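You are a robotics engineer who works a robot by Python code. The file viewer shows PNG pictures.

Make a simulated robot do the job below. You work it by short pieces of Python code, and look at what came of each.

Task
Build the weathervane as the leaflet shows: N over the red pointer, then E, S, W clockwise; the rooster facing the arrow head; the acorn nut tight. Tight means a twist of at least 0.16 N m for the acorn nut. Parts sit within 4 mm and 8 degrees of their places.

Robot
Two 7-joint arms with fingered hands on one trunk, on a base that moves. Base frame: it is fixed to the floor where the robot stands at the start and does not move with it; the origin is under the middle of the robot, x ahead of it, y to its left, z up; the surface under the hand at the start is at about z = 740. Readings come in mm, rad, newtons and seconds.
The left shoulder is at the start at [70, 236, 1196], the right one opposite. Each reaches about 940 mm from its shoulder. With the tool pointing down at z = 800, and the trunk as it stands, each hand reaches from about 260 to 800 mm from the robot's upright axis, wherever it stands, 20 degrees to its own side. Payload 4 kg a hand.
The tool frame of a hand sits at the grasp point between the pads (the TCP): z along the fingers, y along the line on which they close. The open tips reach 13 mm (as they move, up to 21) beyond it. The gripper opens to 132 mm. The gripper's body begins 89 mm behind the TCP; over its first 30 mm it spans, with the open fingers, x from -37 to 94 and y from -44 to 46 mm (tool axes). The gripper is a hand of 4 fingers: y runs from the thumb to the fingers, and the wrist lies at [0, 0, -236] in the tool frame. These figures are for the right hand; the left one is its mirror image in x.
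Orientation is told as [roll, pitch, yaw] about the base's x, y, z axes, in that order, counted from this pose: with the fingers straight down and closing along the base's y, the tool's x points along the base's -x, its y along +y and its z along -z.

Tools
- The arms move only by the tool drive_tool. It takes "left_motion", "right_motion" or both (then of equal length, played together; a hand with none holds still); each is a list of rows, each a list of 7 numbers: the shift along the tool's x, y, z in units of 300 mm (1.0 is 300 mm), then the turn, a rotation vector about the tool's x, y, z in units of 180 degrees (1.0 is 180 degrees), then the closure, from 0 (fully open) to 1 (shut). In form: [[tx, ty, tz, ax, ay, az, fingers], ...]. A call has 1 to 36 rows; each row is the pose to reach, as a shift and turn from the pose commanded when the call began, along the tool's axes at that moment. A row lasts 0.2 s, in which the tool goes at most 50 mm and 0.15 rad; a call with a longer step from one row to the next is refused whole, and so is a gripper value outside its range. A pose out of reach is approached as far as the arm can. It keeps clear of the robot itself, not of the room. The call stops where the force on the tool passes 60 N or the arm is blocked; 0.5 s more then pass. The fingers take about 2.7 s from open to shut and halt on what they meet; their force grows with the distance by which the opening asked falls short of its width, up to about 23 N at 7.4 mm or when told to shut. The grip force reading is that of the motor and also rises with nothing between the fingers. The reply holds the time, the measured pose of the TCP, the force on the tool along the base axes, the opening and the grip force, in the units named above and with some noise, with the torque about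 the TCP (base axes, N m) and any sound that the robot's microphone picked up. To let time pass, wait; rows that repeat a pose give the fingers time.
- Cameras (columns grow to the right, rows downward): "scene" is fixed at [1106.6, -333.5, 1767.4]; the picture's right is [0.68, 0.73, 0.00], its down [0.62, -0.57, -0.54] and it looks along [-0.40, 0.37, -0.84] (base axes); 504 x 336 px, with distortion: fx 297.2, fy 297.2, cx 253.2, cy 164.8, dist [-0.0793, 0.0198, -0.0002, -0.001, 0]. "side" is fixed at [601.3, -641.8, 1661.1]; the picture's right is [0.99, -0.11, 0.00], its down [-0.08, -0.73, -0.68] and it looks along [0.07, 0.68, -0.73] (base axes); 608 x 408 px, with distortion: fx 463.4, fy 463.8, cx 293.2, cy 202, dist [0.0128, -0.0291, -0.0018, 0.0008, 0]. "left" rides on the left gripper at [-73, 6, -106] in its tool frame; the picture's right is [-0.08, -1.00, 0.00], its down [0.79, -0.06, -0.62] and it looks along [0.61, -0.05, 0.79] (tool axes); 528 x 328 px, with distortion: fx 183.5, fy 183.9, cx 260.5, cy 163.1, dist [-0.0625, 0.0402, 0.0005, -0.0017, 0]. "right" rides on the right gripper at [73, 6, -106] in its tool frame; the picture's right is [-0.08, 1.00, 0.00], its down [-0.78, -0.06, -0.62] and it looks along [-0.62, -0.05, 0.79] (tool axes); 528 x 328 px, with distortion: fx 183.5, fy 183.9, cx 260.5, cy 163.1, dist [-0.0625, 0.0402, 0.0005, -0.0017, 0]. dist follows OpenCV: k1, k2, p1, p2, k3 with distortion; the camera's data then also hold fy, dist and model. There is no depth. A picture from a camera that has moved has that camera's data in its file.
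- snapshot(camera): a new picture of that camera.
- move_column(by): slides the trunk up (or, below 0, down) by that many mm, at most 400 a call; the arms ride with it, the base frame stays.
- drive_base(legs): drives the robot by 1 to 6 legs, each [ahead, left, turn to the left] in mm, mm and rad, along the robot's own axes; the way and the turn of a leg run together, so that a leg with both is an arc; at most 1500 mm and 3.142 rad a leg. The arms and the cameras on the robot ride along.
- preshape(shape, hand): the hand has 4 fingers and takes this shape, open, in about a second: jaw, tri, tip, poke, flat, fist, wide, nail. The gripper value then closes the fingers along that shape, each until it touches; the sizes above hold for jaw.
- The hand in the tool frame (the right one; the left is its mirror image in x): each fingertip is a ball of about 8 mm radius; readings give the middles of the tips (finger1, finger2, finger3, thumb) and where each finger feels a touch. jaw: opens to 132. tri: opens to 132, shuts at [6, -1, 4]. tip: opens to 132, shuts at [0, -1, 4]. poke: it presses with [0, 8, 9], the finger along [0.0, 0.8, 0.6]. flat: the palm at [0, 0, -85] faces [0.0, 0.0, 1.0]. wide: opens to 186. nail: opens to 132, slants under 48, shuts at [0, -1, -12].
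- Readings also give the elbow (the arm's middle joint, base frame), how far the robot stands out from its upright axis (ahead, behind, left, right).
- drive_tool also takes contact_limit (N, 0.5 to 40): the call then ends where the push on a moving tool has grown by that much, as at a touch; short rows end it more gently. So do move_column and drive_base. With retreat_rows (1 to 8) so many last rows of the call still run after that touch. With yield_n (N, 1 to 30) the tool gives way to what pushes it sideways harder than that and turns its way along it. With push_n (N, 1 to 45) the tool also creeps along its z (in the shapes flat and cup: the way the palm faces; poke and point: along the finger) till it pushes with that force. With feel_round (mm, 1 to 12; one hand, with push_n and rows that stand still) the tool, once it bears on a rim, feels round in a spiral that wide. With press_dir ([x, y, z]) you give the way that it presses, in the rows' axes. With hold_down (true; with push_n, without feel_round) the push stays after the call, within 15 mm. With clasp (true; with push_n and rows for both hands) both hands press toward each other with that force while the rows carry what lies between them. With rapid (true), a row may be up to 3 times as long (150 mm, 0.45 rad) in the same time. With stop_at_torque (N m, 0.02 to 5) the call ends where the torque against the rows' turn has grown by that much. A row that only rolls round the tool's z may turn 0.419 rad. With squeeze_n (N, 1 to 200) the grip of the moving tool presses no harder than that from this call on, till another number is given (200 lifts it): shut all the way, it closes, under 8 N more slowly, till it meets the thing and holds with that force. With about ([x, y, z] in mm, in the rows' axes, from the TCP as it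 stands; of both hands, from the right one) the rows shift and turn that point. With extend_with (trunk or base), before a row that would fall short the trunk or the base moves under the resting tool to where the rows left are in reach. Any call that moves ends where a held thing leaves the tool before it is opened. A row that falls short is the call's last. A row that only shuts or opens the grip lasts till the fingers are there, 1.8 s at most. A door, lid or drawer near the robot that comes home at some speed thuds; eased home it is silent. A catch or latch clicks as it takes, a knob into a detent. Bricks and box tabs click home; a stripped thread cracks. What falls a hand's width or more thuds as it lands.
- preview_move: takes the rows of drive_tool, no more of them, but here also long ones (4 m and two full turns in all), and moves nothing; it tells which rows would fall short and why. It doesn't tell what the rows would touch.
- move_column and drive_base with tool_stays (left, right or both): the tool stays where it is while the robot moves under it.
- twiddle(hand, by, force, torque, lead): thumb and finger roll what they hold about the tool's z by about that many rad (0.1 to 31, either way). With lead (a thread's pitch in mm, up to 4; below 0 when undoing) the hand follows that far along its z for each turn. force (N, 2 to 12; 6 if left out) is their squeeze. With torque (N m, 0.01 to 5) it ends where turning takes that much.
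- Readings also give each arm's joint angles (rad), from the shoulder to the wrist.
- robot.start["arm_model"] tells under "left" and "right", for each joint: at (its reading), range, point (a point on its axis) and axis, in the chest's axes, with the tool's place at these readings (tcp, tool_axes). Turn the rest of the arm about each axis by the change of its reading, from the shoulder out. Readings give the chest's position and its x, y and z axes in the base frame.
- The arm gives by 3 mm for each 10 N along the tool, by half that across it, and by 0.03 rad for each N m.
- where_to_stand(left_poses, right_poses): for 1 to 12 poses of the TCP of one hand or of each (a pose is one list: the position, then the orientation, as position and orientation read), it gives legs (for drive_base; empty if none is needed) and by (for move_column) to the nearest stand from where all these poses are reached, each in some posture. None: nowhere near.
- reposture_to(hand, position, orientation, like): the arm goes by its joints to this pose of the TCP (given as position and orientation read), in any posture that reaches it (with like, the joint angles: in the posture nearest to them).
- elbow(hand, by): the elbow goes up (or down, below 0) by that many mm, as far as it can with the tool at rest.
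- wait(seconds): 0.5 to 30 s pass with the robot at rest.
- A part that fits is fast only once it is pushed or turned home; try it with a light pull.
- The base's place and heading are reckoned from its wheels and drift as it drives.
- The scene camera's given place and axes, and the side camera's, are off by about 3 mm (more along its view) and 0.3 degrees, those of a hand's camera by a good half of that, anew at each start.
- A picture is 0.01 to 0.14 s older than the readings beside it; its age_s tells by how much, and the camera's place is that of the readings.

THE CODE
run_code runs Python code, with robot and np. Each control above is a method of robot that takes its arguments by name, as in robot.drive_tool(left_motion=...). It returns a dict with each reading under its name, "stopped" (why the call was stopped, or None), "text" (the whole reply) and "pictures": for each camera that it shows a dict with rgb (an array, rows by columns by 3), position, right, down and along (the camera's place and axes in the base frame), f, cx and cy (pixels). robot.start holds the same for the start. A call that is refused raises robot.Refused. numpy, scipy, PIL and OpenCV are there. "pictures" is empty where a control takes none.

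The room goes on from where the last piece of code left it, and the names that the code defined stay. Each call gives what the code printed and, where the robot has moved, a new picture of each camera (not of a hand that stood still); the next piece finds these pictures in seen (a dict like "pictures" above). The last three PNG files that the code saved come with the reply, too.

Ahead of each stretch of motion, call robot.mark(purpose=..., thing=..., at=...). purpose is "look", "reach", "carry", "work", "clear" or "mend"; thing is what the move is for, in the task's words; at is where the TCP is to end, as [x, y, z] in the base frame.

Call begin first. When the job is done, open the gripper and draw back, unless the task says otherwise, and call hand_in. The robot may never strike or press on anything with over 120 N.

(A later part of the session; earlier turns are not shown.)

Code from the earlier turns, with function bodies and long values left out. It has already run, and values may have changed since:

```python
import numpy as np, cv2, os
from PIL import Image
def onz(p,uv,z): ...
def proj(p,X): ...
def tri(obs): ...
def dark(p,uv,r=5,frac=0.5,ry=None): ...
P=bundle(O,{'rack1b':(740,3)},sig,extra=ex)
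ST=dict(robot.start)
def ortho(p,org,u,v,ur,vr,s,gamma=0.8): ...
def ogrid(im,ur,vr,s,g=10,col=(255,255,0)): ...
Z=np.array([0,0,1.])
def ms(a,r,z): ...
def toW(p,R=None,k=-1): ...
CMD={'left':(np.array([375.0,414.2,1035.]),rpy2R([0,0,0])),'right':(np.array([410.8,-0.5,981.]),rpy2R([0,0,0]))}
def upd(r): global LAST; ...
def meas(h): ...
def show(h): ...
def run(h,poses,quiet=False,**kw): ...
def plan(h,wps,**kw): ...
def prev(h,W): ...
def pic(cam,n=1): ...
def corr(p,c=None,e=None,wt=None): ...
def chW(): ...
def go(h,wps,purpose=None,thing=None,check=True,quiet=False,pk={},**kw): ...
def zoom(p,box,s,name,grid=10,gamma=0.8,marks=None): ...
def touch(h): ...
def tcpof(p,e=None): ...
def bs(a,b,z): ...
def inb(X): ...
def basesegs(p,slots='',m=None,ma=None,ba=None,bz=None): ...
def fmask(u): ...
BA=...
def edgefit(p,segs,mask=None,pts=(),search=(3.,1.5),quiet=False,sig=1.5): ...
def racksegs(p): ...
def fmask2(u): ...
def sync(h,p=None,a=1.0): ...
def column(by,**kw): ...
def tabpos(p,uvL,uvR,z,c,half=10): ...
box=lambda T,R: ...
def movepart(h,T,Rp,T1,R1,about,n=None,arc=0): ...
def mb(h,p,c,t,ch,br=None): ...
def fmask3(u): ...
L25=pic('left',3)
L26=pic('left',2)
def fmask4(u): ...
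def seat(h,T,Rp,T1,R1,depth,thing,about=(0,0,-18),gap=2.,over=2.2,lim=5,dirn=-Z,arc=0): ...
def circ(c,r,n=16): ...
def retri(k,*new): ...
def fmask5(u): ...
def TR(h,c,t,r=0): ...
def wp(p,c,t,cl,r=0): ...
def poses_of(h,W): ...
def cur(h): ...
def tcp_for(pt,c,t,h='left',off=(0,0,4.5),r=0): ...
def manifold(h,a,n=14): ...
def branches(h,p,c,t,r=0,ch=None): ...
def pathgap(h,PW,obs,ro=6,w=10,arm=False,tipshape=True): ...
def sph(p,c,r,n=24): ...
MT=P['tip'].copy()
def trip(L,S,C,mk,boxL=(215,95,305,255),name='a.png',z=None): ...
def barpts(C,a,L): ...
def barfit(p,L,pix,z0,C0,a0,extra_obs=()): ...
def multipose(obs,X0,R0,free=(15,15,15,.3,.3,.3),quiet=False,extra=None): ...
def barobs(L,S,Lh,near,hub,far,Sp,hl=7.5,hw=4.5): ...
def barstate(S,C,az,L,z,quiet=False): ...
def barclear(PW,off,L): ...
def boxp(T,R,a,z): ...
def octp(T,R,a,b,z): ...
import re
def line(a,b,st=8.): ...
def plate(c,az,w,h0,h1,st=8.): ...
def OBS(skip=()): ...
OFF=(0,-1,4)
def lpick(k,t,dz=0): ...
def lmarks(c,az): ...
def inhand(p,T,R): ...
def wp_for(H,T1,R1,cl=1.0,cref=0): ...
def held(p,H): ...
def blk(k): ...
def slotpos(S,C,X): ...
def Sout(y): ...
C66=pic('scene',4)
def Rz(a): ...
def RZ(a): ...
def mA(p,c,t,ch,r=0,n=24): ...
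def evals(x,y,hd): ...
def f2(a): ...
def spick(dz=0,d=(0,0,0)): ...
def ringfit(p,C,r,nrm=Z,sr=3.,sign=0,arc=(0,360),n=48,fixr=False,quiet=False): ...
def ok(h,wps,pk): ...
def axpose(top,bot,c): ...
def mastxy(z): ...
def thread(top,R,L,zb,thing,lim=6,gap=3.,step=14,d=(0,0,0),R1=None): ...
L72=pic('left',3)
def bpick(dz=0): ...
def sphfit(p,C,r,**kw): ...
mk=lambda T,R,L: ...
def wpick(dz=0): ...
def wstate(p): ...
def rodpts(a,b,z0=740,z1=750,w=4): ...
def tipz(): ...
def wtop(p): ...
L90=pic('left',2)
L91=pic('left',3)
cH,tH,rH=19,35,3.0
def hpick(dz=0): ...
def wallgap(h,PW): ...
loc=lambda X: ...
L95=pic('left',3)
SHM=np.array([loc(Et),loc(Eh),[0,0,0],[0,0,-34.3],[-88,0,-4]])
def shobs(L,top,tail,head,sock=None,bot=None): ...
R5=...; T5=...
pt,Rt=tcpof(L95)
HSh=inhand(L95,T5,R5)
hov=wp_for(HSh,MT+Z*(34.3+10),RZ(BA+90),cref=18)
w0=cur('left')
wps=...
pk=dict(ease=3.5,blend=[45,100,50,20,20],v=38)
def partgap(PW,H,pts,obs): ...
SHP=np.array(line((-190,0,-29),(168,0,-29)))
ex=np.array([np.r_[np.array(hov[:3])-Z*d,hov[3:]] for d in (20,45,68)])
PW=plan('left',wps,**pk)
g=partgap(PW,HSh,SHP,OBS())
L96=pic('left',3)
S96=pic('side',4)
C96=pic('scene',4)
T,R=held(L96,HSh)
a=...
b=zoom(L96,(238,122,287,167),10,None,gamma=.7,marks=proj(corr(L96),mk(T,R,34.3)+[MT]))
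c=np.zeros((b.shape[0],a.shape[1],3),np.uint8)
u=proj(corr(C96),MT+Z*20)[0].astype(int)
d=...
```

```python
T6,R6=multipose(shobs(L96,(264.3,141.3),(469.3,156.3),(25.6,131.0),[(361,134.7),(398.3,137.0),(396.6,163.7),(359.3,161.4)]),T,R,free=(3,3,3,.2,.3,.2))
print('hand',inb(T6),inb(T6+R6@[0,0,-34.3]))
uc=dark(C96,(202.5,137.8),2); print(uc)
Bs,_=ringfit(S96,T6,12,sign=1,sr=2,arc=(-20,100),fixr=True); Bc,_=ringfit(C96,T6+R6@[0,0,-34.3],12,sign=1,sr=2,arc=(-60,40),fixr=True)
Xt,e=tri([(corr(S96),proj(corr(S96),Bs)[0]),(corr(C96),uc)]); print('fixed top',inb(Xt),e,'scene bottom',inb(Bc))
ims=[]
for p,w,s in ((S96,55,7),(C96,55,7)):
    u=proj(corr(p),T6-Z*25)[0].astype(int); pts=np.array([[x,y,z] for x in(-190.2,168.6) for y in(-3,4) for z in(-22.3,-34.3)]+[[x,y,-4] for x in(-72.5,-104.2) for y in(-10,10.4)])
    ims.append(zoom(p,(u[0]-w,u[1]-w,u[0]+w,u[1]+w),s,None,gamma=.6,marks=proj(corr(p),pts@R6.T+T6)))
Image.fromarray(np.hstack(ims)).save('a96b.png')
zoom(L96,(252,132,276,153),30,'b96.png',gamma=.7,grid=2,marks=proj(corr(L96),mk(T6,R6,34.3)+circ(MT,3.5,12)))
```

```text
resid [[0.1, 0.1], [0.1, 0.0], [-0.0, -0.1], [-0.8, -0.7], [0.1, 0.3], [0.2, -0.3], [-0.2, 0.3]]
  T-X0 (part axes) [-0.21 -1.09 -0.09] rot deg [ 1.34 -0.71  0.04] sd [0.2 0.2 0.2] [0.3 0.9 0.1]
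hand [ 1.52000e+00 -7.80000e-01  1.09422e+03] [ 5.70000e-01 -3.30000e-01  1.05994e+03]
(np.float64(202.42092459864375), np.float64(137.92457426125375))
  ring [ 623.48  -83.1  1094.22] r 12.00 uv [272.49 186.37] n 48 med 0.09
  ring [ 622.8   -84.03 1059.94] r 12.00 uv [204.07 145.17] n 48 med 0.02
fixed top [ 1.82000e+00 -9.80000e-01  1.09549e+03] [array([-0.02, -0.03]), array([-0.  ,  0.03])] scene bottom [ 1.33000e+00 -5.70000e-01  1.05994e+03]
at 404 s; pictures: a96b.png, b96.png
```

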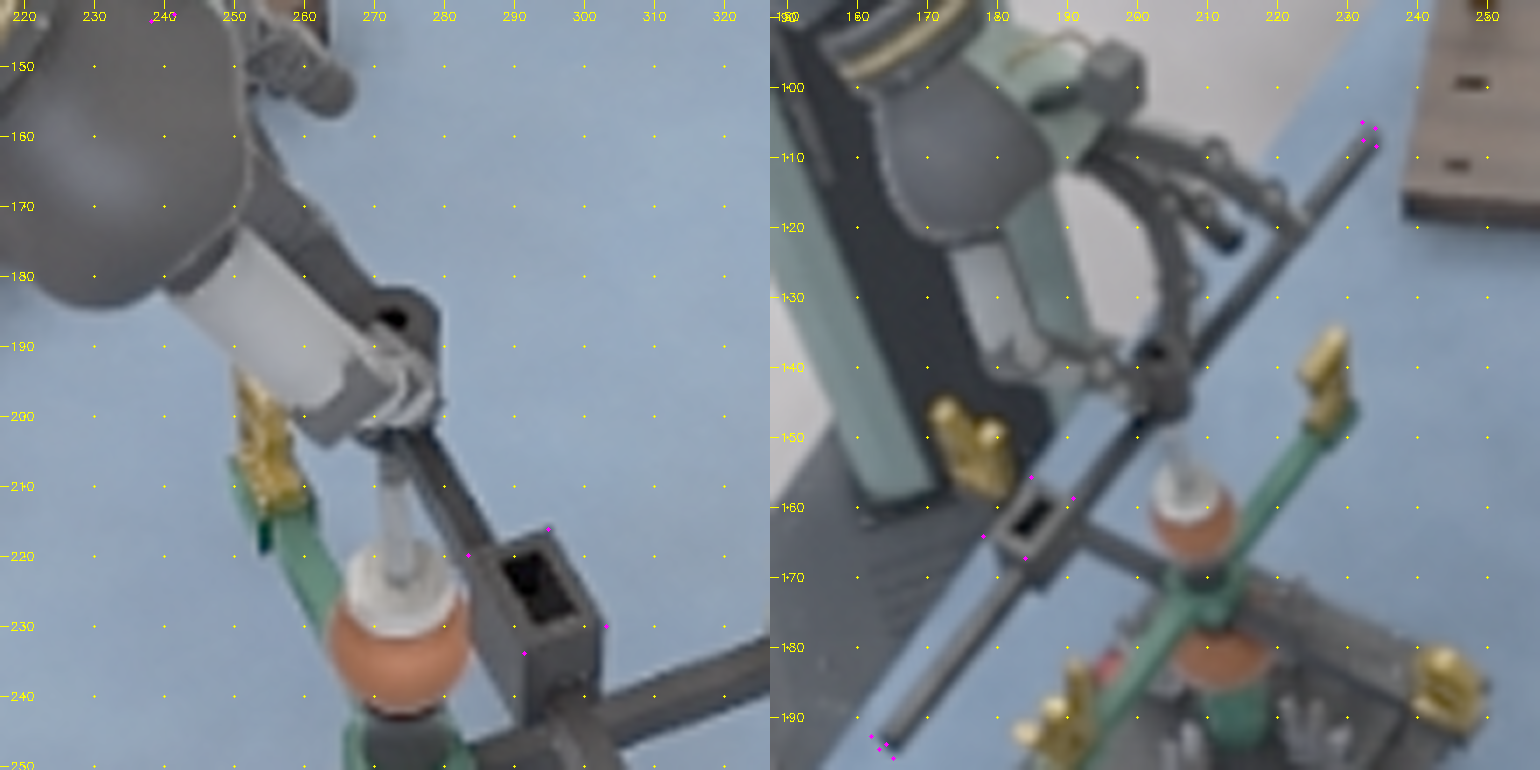

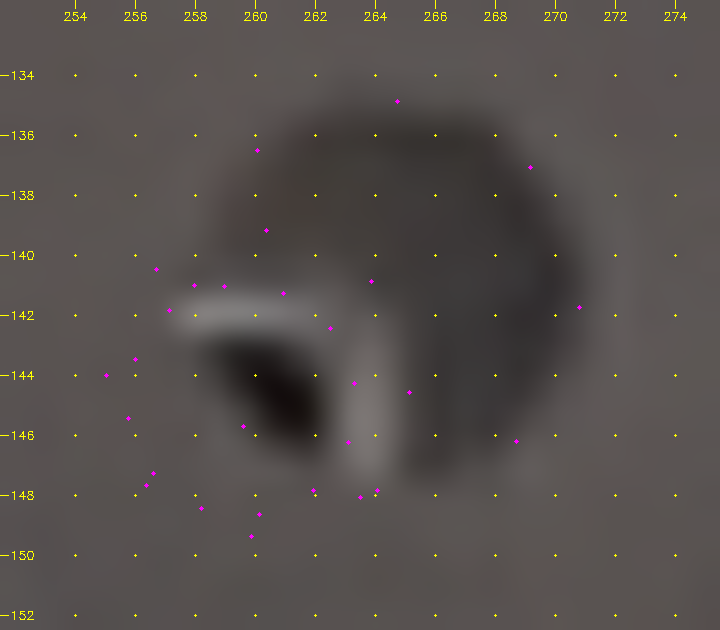

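```python
top=bs(2.1,-0.85,1094.8); bot=bs(1.35,-0.35,1060.5); z=(top-bot)/np.linalg.norm(top-bot); x=R6[:,0]-z*(z@R6[:,0]); x/=np.linalg.norm(x); Rs=np.stack([x,np.cross(z,x),z],1)
thread(top,Rs,34.3,996.0,'arrow shaft down the mast',lim=6,R1=RZ(BA+90),step=10); touch('left')
L97=pic('left',3); S97=pic('side',4); C97=pic('scene',4)
u=proj(corr(S97),mastxy(1010))[0].astype(int); zoom(S97,(u[0]-45,u[1]-35,u[0]+50,u[1]+60),9,'a97.png',gamma=.6)
```

```text
left t=407.9 p [ 613.8  -84.  1028.1] c,t 17.3 35.7 F [-0.8, -1.0, 0.8] T [0.02, 0.04, -0.03] w 20.7 g 23.0 stop: stopped in row 14 (left hand): the force on the tool changed by as much as was asked; the commanded pose now lies on the row's line, as far along as the tool got
    ["stopped in row 14 (left hand): the force on the tool changed by as much as was asked; the commanded pose now lies on the row's line, as far along as the tool got"]
  off the last row [-0.4 -0.9  0.5]
{'left_fingertips': [[-23.6, 78.2, 3.6], [0.0, 12.4, 2.5], [23.0, 77.2, 4.2], [-0.6, -19.7, 3.6]], 'left_touch': [None, [-1.0, 7.1, 3.5], None, [-2.3, -14.3, 3.6]]} {}
at 408 s; pictures: scene, left, side, a97.png
```

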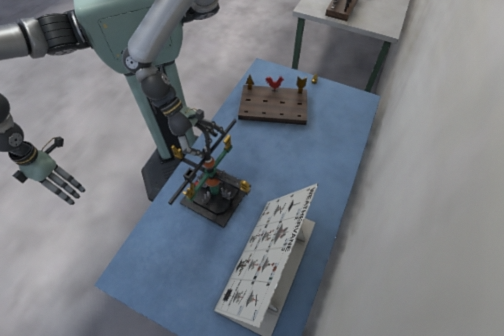

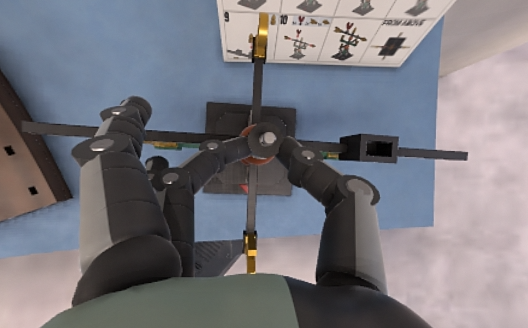

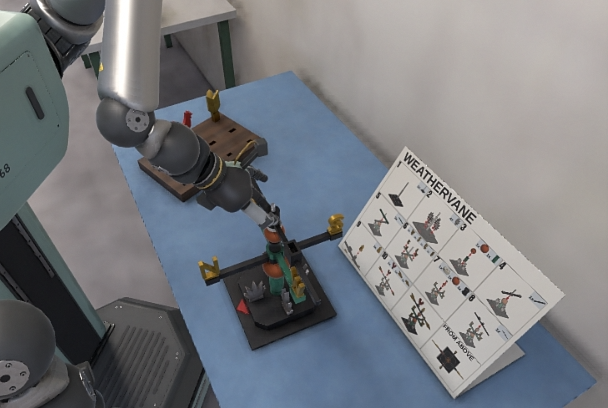

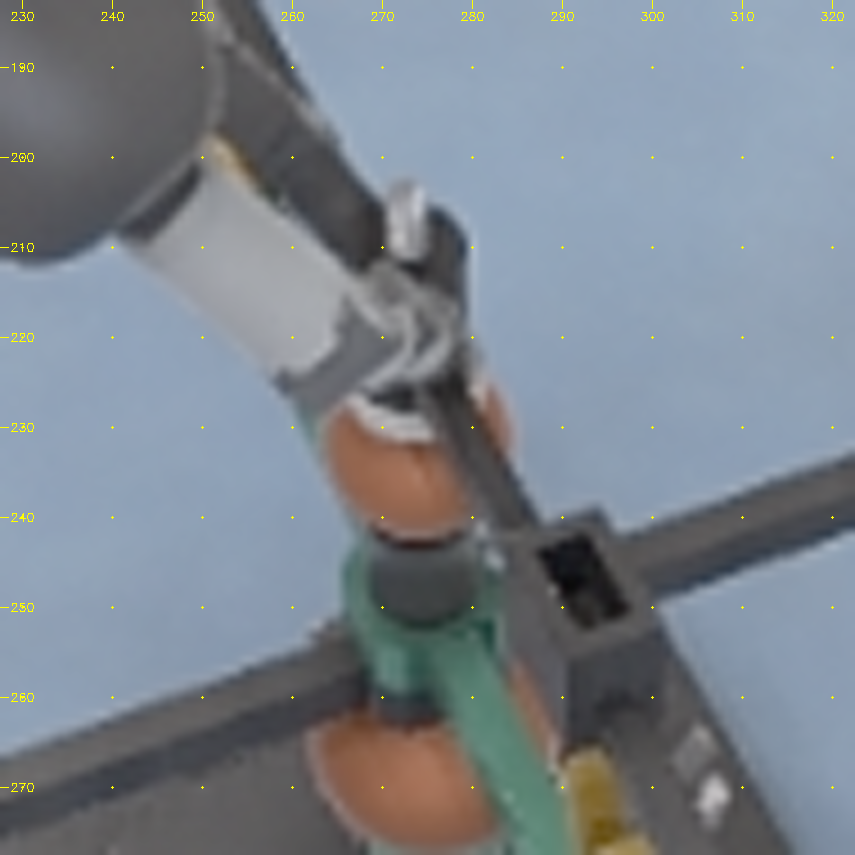

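```python
robot.mark(purpose='clear',thing='arrow shaft',at=[float(a) for a in meas('left')[0]])
p,R=toW(*CMD['left']); run('left',[(p+Z*1.5,R,.64)]); sync('left')
L98=pic('left',3); S98=pic('side',4); C98=pic('scene',4)
print(P['nuttop'])
ims=[]
for p,w in ((C66,10),(C98,10),(L25,10),(L26,10)):
    u=proj(corr(p),P['nuttop']-Z*22)[0].astype(int); ims.append(zoom(p,(u[0]-w,u[1]-12,u[0]+w,u[1]+12),18,None,gamma=.7,marks=proj(corr(p),[P['nuttop'],P['nuttop']*[1,1,0]+Z*740])))
Image.fromarray(np.hstack(ims)).save('a98.png')
c=[]
for nme,v in list(globals().items()):
    if re.match(r'^[LS]\d+$',nme) and isinstance(v,dict) and 'position' in v and v['cam']=='left':
        q=corr(v); X=P['nuttop']-Z*20; dd=np.linalg.norm(X-q['position']); uv=proj(q,X)[0]
        if 5<uv[0]<523 and 5<uv[1]<323 and (X-q['position'])@q['along']>0.3*dd: c.append((nme,round(dd),uv.round().tolist()))
print(sorted(c,key=lambda a:a[1])[:8])
im=ortho(L98,P['lfBL'],(P['lfBR']-P['lfBL'])/np.linalg.norm(P['lfBR']-P['lfBL']),(P['lfTL']-P['lfBL'])/np.linalg.norm(P['lfTL']-P['lfBL']),(0,470),(0,180),3); Image.fromarray(im).save('b98.png')
```

```text
left t=408.6 p [ 613.1  -82.3 1029.9] c,t 17.3 35.7 F [0.2, -0.4, -0.6] T [0.02, -0.01, 0.01] w 23.3 g 0.1 stop: None
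  sync [-0.7  1.7  0.3] [-3.4  0.  -2.6]
[461.94275242 685.98348393 786.75213943]
[('L67', 411, [198.0, 305.0]), ('L26', 473, [336.0, 248.0]), ('L25', 475, [337.0, 243.0]), ('L2', 728, [158.0, 129.0]), ('L57', 792, [223.0, 298.0]), ('L58', 792, [224.0, 298.0]), ('L56', 806, [225.0, 288.0]), ('L18', 942, [226.0, 276.0])]
at 409 s; pictures: scene, left, side, a98.png, b98.png
```

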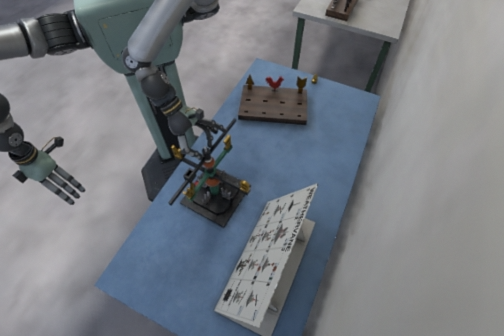

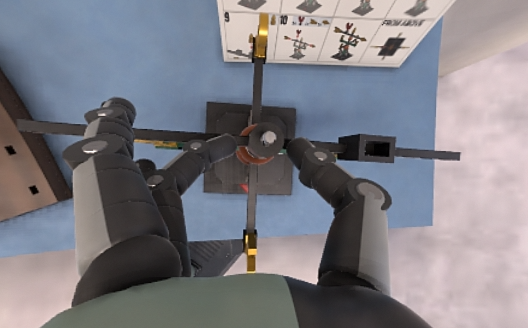

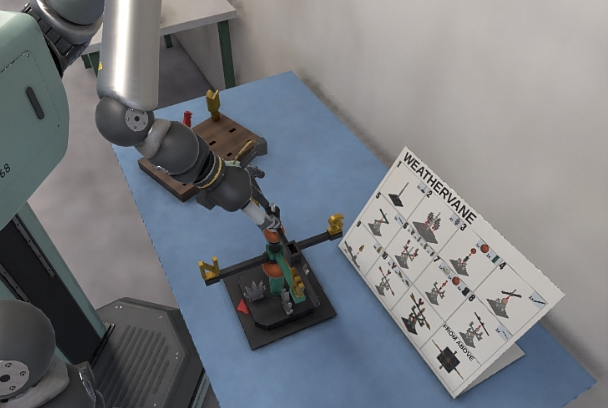

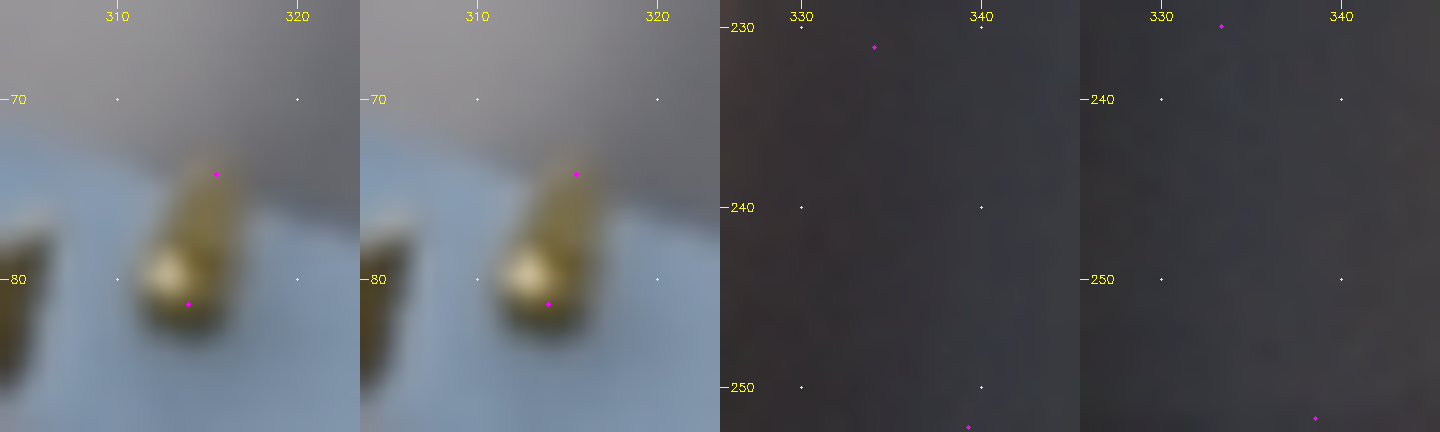

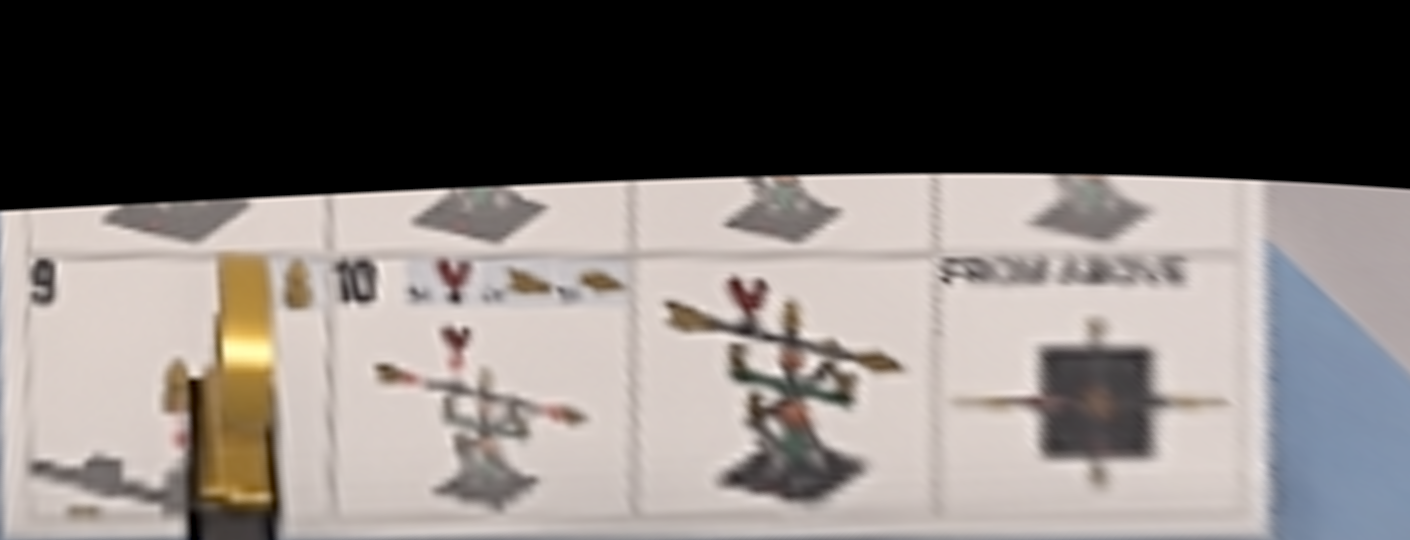

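```python
upd(robot.snapshot(camera='side')) if False else None
q=corr(L72); dcam=(q['position']-MT)*[1,1,0]; dcam/=np.linalg.norm(dcam); print(inb(q['position']))
ims=[]
for p in (L72,L90,L91):
    q=corr(p); dcam=(q['position']-MT)*[1,1,0]; dcam/=np.linalg.norm(dcam)
    im=ortho(p,MT*[1,1,0]+dcam*3.5,np.cross(Z,dcam),Z,(-8,8),(1015,1056),14,gamma=.9); ims.append(ogrid(im,(-8,8),(1015,1056),14,g=4))
Image.fromarray(np.hstack(ims)).save('a99.png'); zoom(L72,(235,0,305,110),8,'b99.png')
cN_,rN_=40,2.5
def npick(dz=0,t=0): return tcp_for(np.r_[P['nuttop'][:2],740+14+dz],cN_,t,off=OFF,r=rN_)
w0=cur('left')
wps=[wp(w0[:3]+Z*55,w0[3],w0[4],.64,1),wp((600,250,1060),28,15,.64,rN_),wp((500,600,930),cN_,0,.64,rN_),wp(npick(105),cN_,0,.64,rN_),wp(npick(60),cN_,0,.64,rN_)]
pk=dict(ease=2.5,blend=[25,120,80,30,20])
PW=plan('left',wps,**pk); print(pathgap('left',PW,OBS())); prev('left',np.r_[PW,[wp(npick(0),cN_,0,.64,rN_)]])
ch=chW(); ch2=(ch[0]+Z*170,ch[1]); print([branches('left',ms(0,0,z),c,0,ch=ch2) for z in(1085,1050) for c in(0,40,80)])
```

```text
[ -21.5    14.38 1067.87]
[14, 15, 15, 32, 60, 92, 102, 120, 144, 171, 200, 219, 189, 157, 126, 101, 85, 69, 62, 44, 48, 62, 71, 69, 69]
26 rows: left hand would fall short: row 11, 12, 13, 14, 15, 16, 17, 18, 19, 20, 21, 22, 23, 24, 25, 26 (row 11: joint 3, 5 at its end (1 is at the shoulder); short by 8.0 mm and 0.0 rad; another posture of the arm reaches the last pose; with extend_with the robot looks for a place from which the rows are in reach)
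left fingertips at the last pose, as now bent (base frame): [[430.0, 766.0, 760.0], [452.0, 704.0, 752.0], [395.0, 737.0, 760.0], [488.0, 660.0, 751.0]]
[' 0.40/-1.00', ' 0.40/-1.00', ' 0.40/-1.00', ' 0.40/-1.00', ' 0.40/-1.00', ' 0.40/-1.00']
at 409 s; pictures: scene, side, a99.png, b99.png
```

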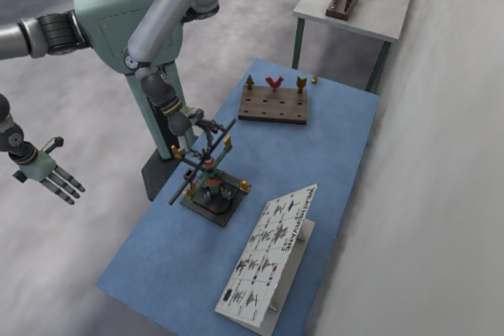

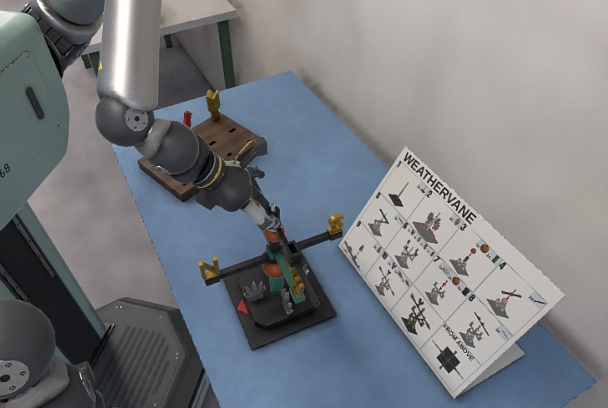

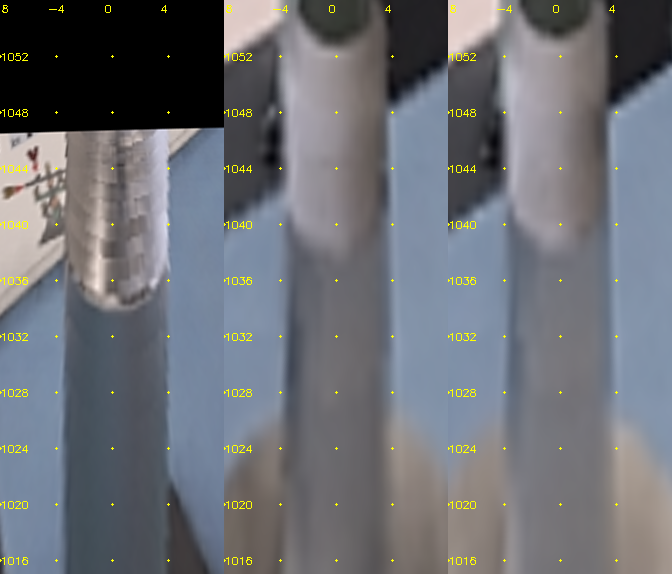

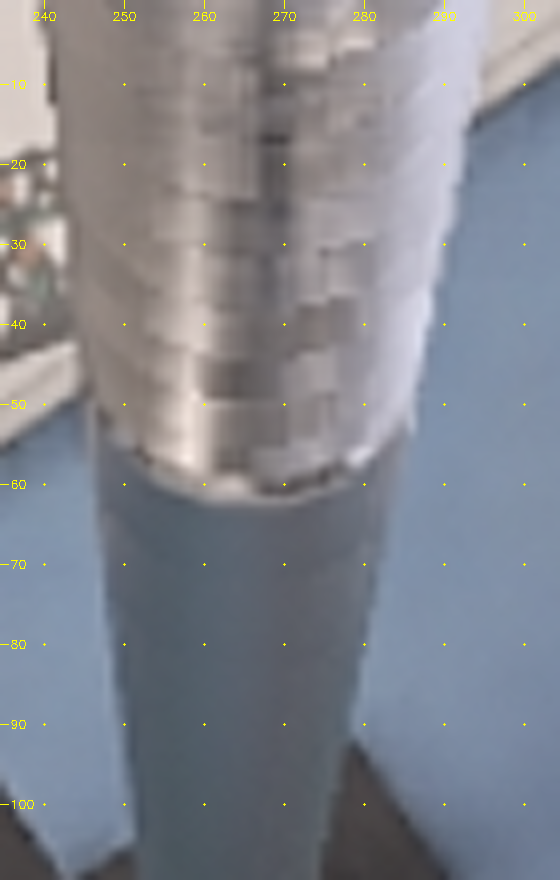

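```python
for cn in (40,70):
  cN_=cn
  for a,b in (((690,230,1050,25,20),(560,600,920,5)),((720,230,1020,25,15),(600,580,900,0)),((680,200,1000,25,10),(560,580,920,0)),((650,200,1020,30,5),(540,580,930,0))):
    wps=[wp(w0[:3]+Z*55,w0[3],w0[4],.64,1),wp(a[:3],a[3],a[4],.64,rN_),wp(b[:3],cN_,b[3],.64,rN_),wp(npick(105),cN_,0,.64,rN_),wp(npick(60),cN_,0,.64,rN_)]
    print(cn,a,ok('left',wps+[wp(npick(0),cN_,0,.64,rN_)],pk),min(pathgap('left',plan('left',wps,**pk),OBS())[3:]))
cN_=40; manifold('left',np.array(wp(npick(0),cN_,0,.64,rN_)),14)
```

```text
40 (690, 230, 1050, 25, 20) (27, 'left hand would fall short: row 13, 14, 15, 16, 17, 18, 19, 20, 21, 22, 23, 24, 25, 26, 27 (row 13: joint 3, 5 at its end (1 is at') 31
40 (720, 230, 1020, 25, 15) (28, 'left hand would fall short: row 14, 15, 16, 17, 18, 19, 20, 21, 22, 23, 24, 25, 26, 27, 28 (row 14: joint 3, 5 at its end (1 is at') 29
40 (680, 200, 1000, 25, 10) (27, 'left hand would fall short: row 13, 14, 15, 16, 17, 18, 19, 20, 21, 22, 23, 24, 25, 26, 27 (row 13: joint 3, 5 at its end (1 is at') 23
40 (650, 200, 1020, 30, 5) (26, 'left hand would fall short: row 12, 13, 14, 15, 16, 17, 18, 19, 20, 21, 22, 23, 24, 25, 26 (row 12: joint 3, 5 at its end (1 is at') 25
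70 (690, 230, 1050, 25, 20) (27, 'left hand would fall short: row 13, 14, 15, 16, 17, 18, 19, 20, 21, 22, 23, 24, 25, 26, 27 (row 13: joint 3, 5 at its end (1 is at') 31
70 (720, 230, 1020, 25, 15) (28, 'left hand would fall short: row 14, 15, 16, 17, 18, 19, 20, 21, 22, 23, 24, 25, 26, 27, 28 (row 14: joint 3, 5 at its end (1 is at') 29
70 (680, 200, 1000, 25, 10) (27, 'left hand would fall short: row 13, 14, 15, 16, 17, 18, 19, 20, 21, 22, 23, 24, 25, 26, 27 (row 13: joint 3, 5 at its end (1 is at') 23
70 (650, 200, 1020, 30, 5) (26, 'left hand would fall short: row 12, 13, 14, 15, 16, 17, 18, 19, 20, 21, 22, 23, 24, 25, 26 (row 12: joint 3, 5 at its end (1 is at') 25
   [-1.15  1.09  0.89  1.25 -1.24 -0.13 -2.85] 0.0 [ 232.  559. 1169.]
   [ 1.99  2.05 -2.25  1.25 -1.24 -0.13 -2.85] 0.15 [ 232.  559. 1169.]
   [ 1.62  1.94 -2.2   1.32 -1.01  0.08 -2.68] 0.32 [ 254.  566. 1219.]
   [ 1.18  1.86 -2.03  1.37 -0.79  0.22 -2.52] 0.48 [ 283.  564. 1258.]
   [ 0.66  1.83 -1.74  1.41 -0.56  0.31 -2.36] 0.65 [ 316.  556. 1285.]
   [ 0.14  1.83 -1.43  1.43 -0.34  0.37 -2.2 ] 0.73 [ 349.  544. 1302.]
   [ 2.85  1.27  1.95  1.44 -0.11  0.39 -2.04] 0.12 [ 383.  528. 1310.]
   [-0.3   1.87 -1.19  1.44 -0.11  0.39 -2.04] 0.7 [ 383.  528. 1310.]
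   [ 2.5   1.22  2.1   1.44  0.11  0.39 -1.88] 0.47 [ 415.  511. 1308.]
   [-0.64  1.92 -1.04  1.44  0.11  0.39 -1.88] 0.51 [ 415.  511. 1308.]
   [ 2.21  1.15  2.18  1.43  0.34  0.37 -1.72] 0.39 [ 446.  493. 1298.]
   [-0.93  1.99 -0.96  1.43  0.34  0.37 -1.72] 0.22 [ 446.  493. 1298.]
   [ 1.96  1.08  2.21  1.41  0.56  0.31 -1.56] 0.35 [ 474.  473. 1278.]
   [ 1.72  1.    2.21  1.37  0.79  0.22 -1.4 ] 0.36 [ 497.  452. 1248.]
   [ 1.48  0.92  2.16  1.32  1.01  0.08 -1.24] 0.4 [ 512.  431. 1208.]
   [ 1.23  0.83  2.06  1.25  1.24 -0.13 -1.07] 0.23 [ 516.  411. 1156.]
   [ 0.94  0.73  1.89  1.17  1.47 -0.44 -0.91] 0.0 [ 499.  397. 1094.]
   [ 0.26  0.56  1.84  1.17 -1.47 -2.    2.23] 0.0 [367. 396. 971.]
   [ 0.21  0.51  1.77  1.25 -1.24 -1.92  2.07] 0.09 [353. 386. 959.]
   [ 0.17  0.47  1.7   1.32 -1.01 -1.88  1.91] 0.13 [341. 377. 949.]
   [ 0.13  0.43  1.64  1.37 -0.79 -1.85  1.74] 0.16 [331. 370. 942.]
   [ 0.1   0.41  1.58  1.41 -0.56 -1.83  1.58] 0.18 [321. 365. 937.]
   [ 0.07  0.39  1.52  1.43 -0.34 -1.82  1.42] 0.19 [312. 364. 934.]
   [ 0.04  0.38  1.45  1.44 -0.11 -1.81  1.26] 0.19 [304. 364. 932.]
   [ 0.01  0.39  1.38  1.44  0.11 -1.81  1.1 ] 0.19 [298. 368. 933.]
   [-0.02  0.4   1.32  1.43  0.34 -1.82  0.95] 0.19 [293. 374. 935.]
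   [-0.05  0.43  1.25  1.41  0.56 -1.83  0.79] 0.18 [290. 382. 938.]
   [-0.07  0.46  1.19  1.37  0.79 -1.85  0.62] 0.16 [288. 392. 944.]
   [-0.09  0.5   1.12  1.32  1.01 -1.88  0.46] 0.13 [289. 405. 952.]
   [-0.12  0.55  1.05  1.25  1.24 -1.92  0.29] 0.09 [290. 419. 962.]
   [-0.15  0.62  0.96  1.17  1.47 -2.    0.13] 0.0 [291. 436. 975.]
at 409 s; pictures: scene, side
```

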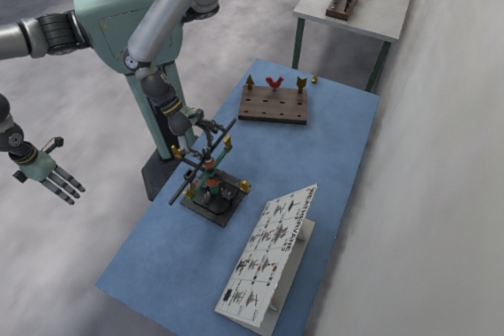

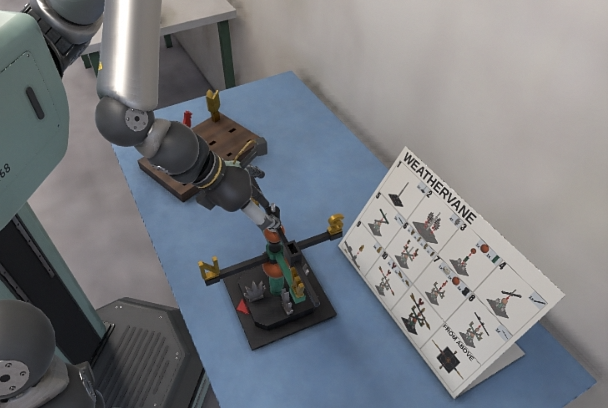

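```python
def shifted(wps,dz): return [[*a[:2],a[2]-dz,*a[3:]] for a in wps]
for DZ in (160,190):
 for cn in (40,70):
  cN_=cn
  for a,b in (((620,200,1080,25,15),(520,580,930,0)),((580,200,1050,28,10),(500,580,930,0))):
    wps=[wp(a[:3],a[3],a[4],.64,rN_),wp(b[:3],cN_,b[3],.64,rN_),wp(npick(105),cN_,0,.64,rN_),wp(npick(60),cN_,0,.64,rN_)]
    print(DZ,cn,a,ok('left',shifted(wps+[wp(npick(0),cN_,0,.64,rN_)],DZ),dict(ease=2.5,blend=[120,80,30,20,20])))
```

```text
160 40 (620, 200, 1080, 25, 15) (26, 'every row is in reach')
160 40 (580, 200, 1050, 28, 10) (26, 'every row is in reach')
160 70 (620, 200, 1080, 25, 15) (26, 'every row is in reach')
160 70 (580, 200, 1050, 28, 10) (26, 'every row is in reach')
190 40 (620, 200, 1080, 25, 15) (26, 'every row is in reach')
190 40 (580, 200, 1050, 28, 10) (26, 'every row is in reach')
190 70 (620, 200, 1080, 25, 15) (26, 'every row is in reach')
190 70 (580, 200, 1050, 28, 10) (26, 'every row is in reach')
at 409 s; pictures: scene, side
```

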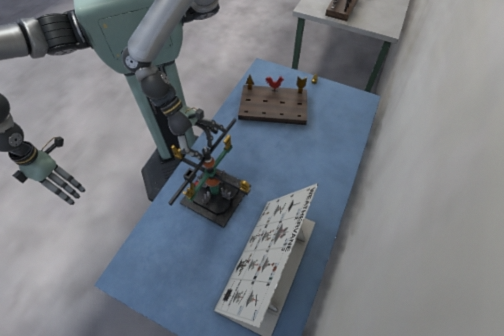

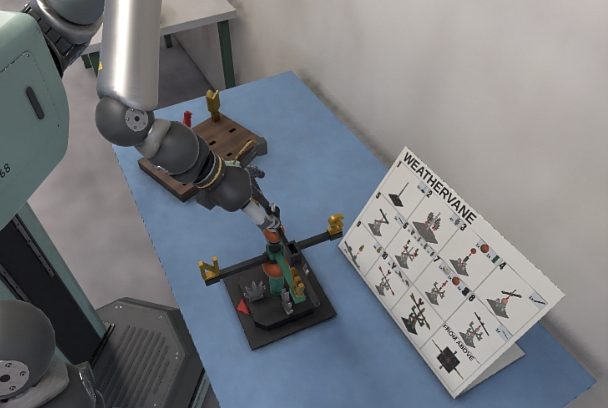

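```python
cN_=40
robot.mark(purpose='clear',thing='arrow shaft',at=[float(a) for a in meas('left')[0]+Z*180])
column(180); show('left')
L99=pic('left',3); S99=pic('side',4); C99=pic('scene',4)
wps=[wp((590,200,1060),28,12,.64,rN_),wp((505,580,930),cN_,0,.64,rN_),wp(npick(105),cN_,0,.64,rN_),wp(npick(58),cN_,0,.64,rN_)]
pk=dict(ease=2.5,blend=[120,80,30,20,20])
g=pathgap('left',plan('left',wps,**pk),OBS()); print(g); assert min(g)>30
go('left',wps,'reach','acorn nut',pk=pk); print(ST['left_joint angles'],ST['chest position'])
L100=pic('left',3); S100=pic('side',4); C100=pic('scene',4)
X=P['nuttop']; zoom(L100,(225,85,305,165),10,'a100.png',marks=proj(corr(L100),[X]+circ(X*[1,1,0]+Z*740,12)))
u=proj(corr(S100),mastxy(1010))[0].astype(int); zoom(S100,(u[0]-55,u[1]-70,u[0]+65,u[1]+85),6,'b100.png',gamma=.6)
```

```text
column None [97.4, 21.3, 1420.8]
left t=411.8 p [ 613.5  -82.4 1210.1] c,t 17.3 35.7 F [-0.3, 0.4, -0.5] T [0.0, -0.01, -0.01] w 47.9 g 0.1 stop: None
[131, 129, 115, 112, 122, 137, 133, 137, 151, 171, 196, 205, 176, 147, 117, 92, 76, 61, 54, 36, 43, 61, 71, 69, 69]
left t=418.0 p [460.1 684.5 812.1] c,t 40.0 -0.3 F [-0.3, -0.5, -0.1] T [-0.01, 0.01, 0.02] w 48.3 g 0.2 stop: None
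[0.939, 1.475, -2.414, 1.127, -0.145, 0.37, -2.084] [97.3, 25.5, 1420.9]
at 418 s; pictures: scene, right, left, side, a100.png, b100.png
```

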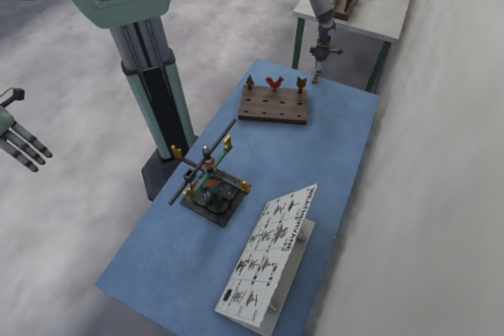

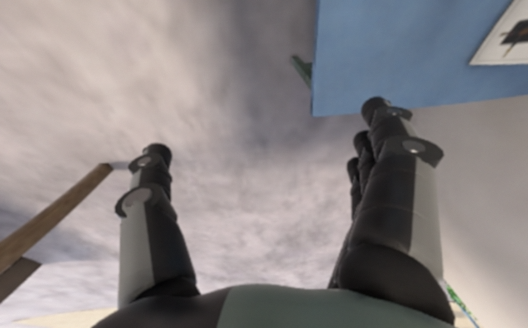

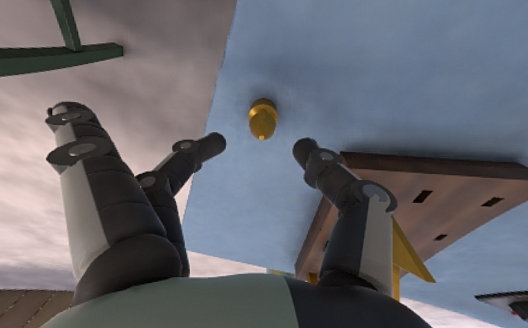

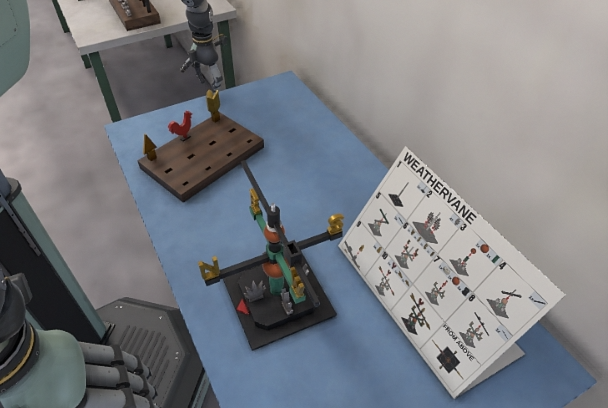

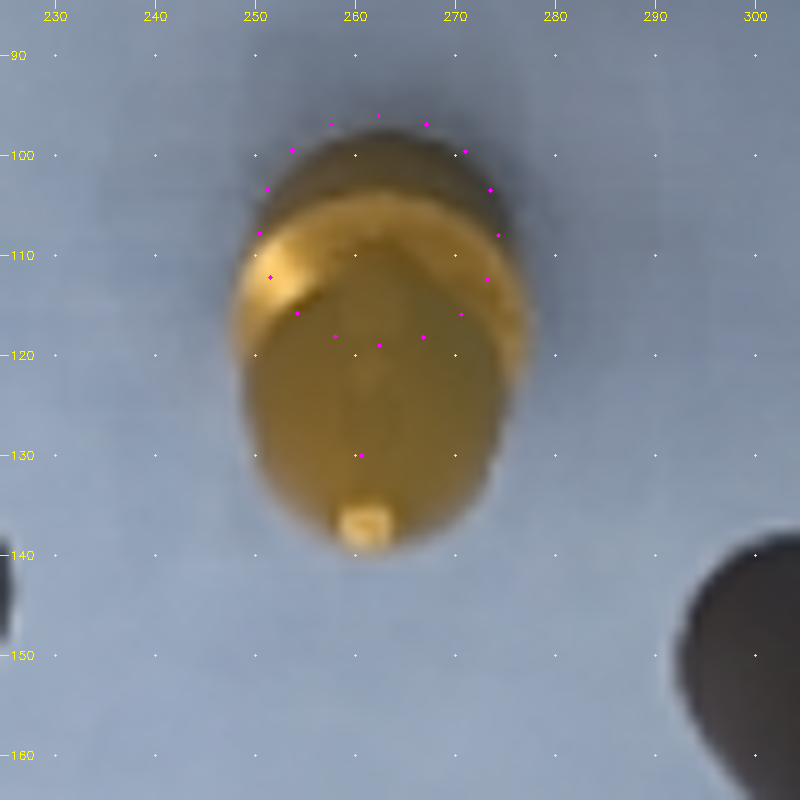

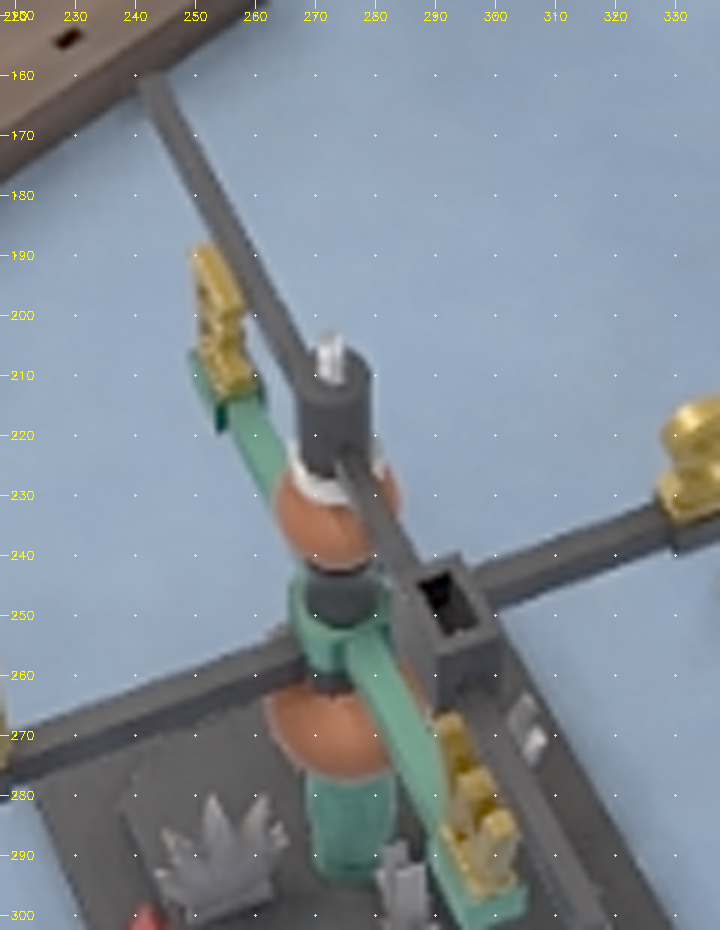

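```python
edgefit(L100,racksegs(L100),fmask)
q=corr(L100); B0=onz(q,(262.8,109.5),740)
Bn,rn=ringfit(L100,B0,12.5,sign=1,sr=2,arc=(cN_-75,cN_+75))
uc=(315.2,74.0)
Xt,e=tri([(q,(261.0,137.0)),(corr(C98),uc)]); print('tip',Xt.round(1),e)
for z in (752,755,758,761): ringfit(L100,np.r_[Bn[:2],z],13.5,sr=2,arc=(cN_-100,cN_+100))
for z in (790,793,796): print(z,onz(q,(261.0,137.0),z).round(1))
def prof(c,pr): return [x for r,h in pr for x in circ(np.r_[c[:2],c[2]+h],r,12)]
a=zoom(L100,(240,92,285,145),14,None,marks=proj(q,prof(Bn,[(12.7,0),(13.5,17),(0,53)])))
u=proj(corr(C98),Bn+Z*22)[0].astype(int); b=zoom(C98,(u[0]-8,u[1]-9,u[0]+8,u[1]+9),41,None,marks=proj(corr(C98),prof(Bn,[(12.7,0),(13.5,17),(0,53)])))
Image.fromarray(np.hstack([a[:738],b[:738]])).save('a101.png')
```

```text
fit n 48 rms 0.19 e [ 0.6 -0.1 -0.3] [-1.   0.9  0.6]
  ring [460.78 682.82 740.  ] r 13.60 uv [263.04 110.86] n 48 med 0.09
tip [461.  682.6 790.4] [array([ 0.82, -1.29]), array([-0.17, -0.18])]
  ring [458.88 681.1  752.  ] r 14.29 uv [262.6  118.21] n 47 med 0.10
  ring [459.9  682.01 755.  ] r 14.03 uv [262.6  118.21] n 47 med 0.09
  ring [460.92 682.92 758.  ] r 13.77 uv [262.59 118.21] n 47 med 0.10
  ring [461.95 683.82 761.  ] r 13.52 uv [262.59 118.21] n 47 med 0.10
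790 [459.5 682.1 790. ]
793 [460.8 683.2 793. ]
796 [462.1 684.4 796. ]
at 418 s; pictures: a101.png
```

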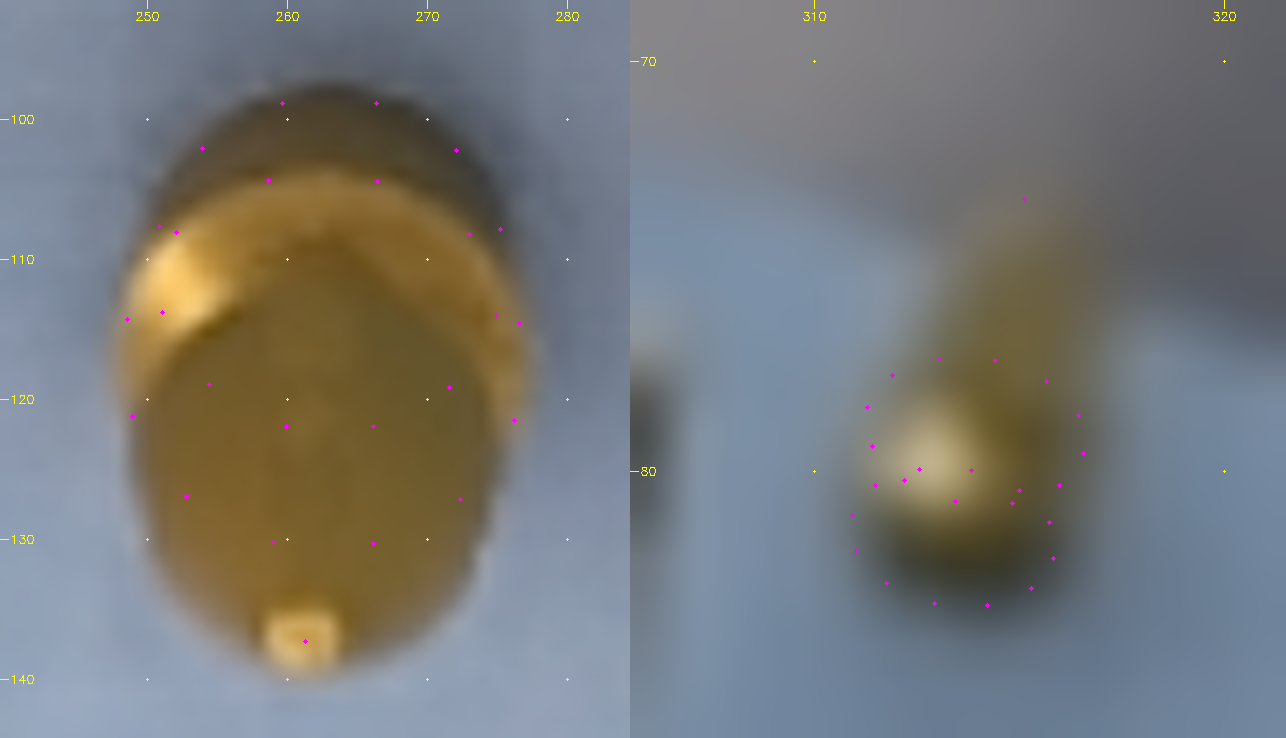

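```python
P['nut']=np.array([460.85,682.9,740.]); rN_=0
def npick(dz=0): return tcp_for(P['nut']+Z*(12.5+dz),cN_,0,off=(0,-1.5,3.8),r=0)
sync('left',L100)
go('left',[wp(npick(0),cN_,0,.66,0)],'reach','acorn nut',contact_limit=4); touch('left'); tipz()
L101=pic('left',3); edgefit(L101,racksegs(L101),fmask)
C2,r2=ringfit(L101,P['nut']+Z*18,13.75,sr=2.5,arc=(cN_-100,cN_+100)); C3,r3=ringfit(L101,P['nut'],13.65,sign=1,sr=2.5,arc=(cN_-70,cN_+70),fixr=True)
pt,Rt=tcpof(L101); e=pt+Rt@np.array((0,-1.5,3.8))-(C2+C3)/2; print(e.round(1))
zoom(L101,(225,110,300,200),9,'a102.png',marks=proj(corr(L101),prof(P['nut'],[(13.7,0),(13.7,18),(0,53)])))
```

```text
sync [-0.8 -2.2 -3.5] [-6.5  1.6  1.7]
left t=420.8 p [460.4 685.3 756.4] c,t 40.0 -0.1 F [-0.8, 1.1, 0.4] T [-0.01, -0.01, -0.01] w 45.5 g 0.0 stop: None
{'left_fingertips': [[-23.3, 100.9, -11.3], [0.1, 30.0, 5.3], [23.0, 103.4, -12.6], [-0.4, -31.8, 4.7]]} {}
   tips [[413.3, 777.6, 767.3], [441.0, 708.2, 751.0], [376.3, 749.7, 768.6], [481.2, 661.2, 751.8]]
  fit n 32 rms 0.25 e [-0.1  0.8  2.5] [-0.9 -0.7  0.4]
  ring [461.04 683.49 758.  ] r 13.62 uv [260.05 153.28] n 47 med 0.11
  ring [460.76 683.06 740.  ] r 13.65 uv [260.06 140.3 ] n 43 med 0.15
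[1.2 0.2 2.7]
at 421 s; pictures: scene, left, side, a102.png
```

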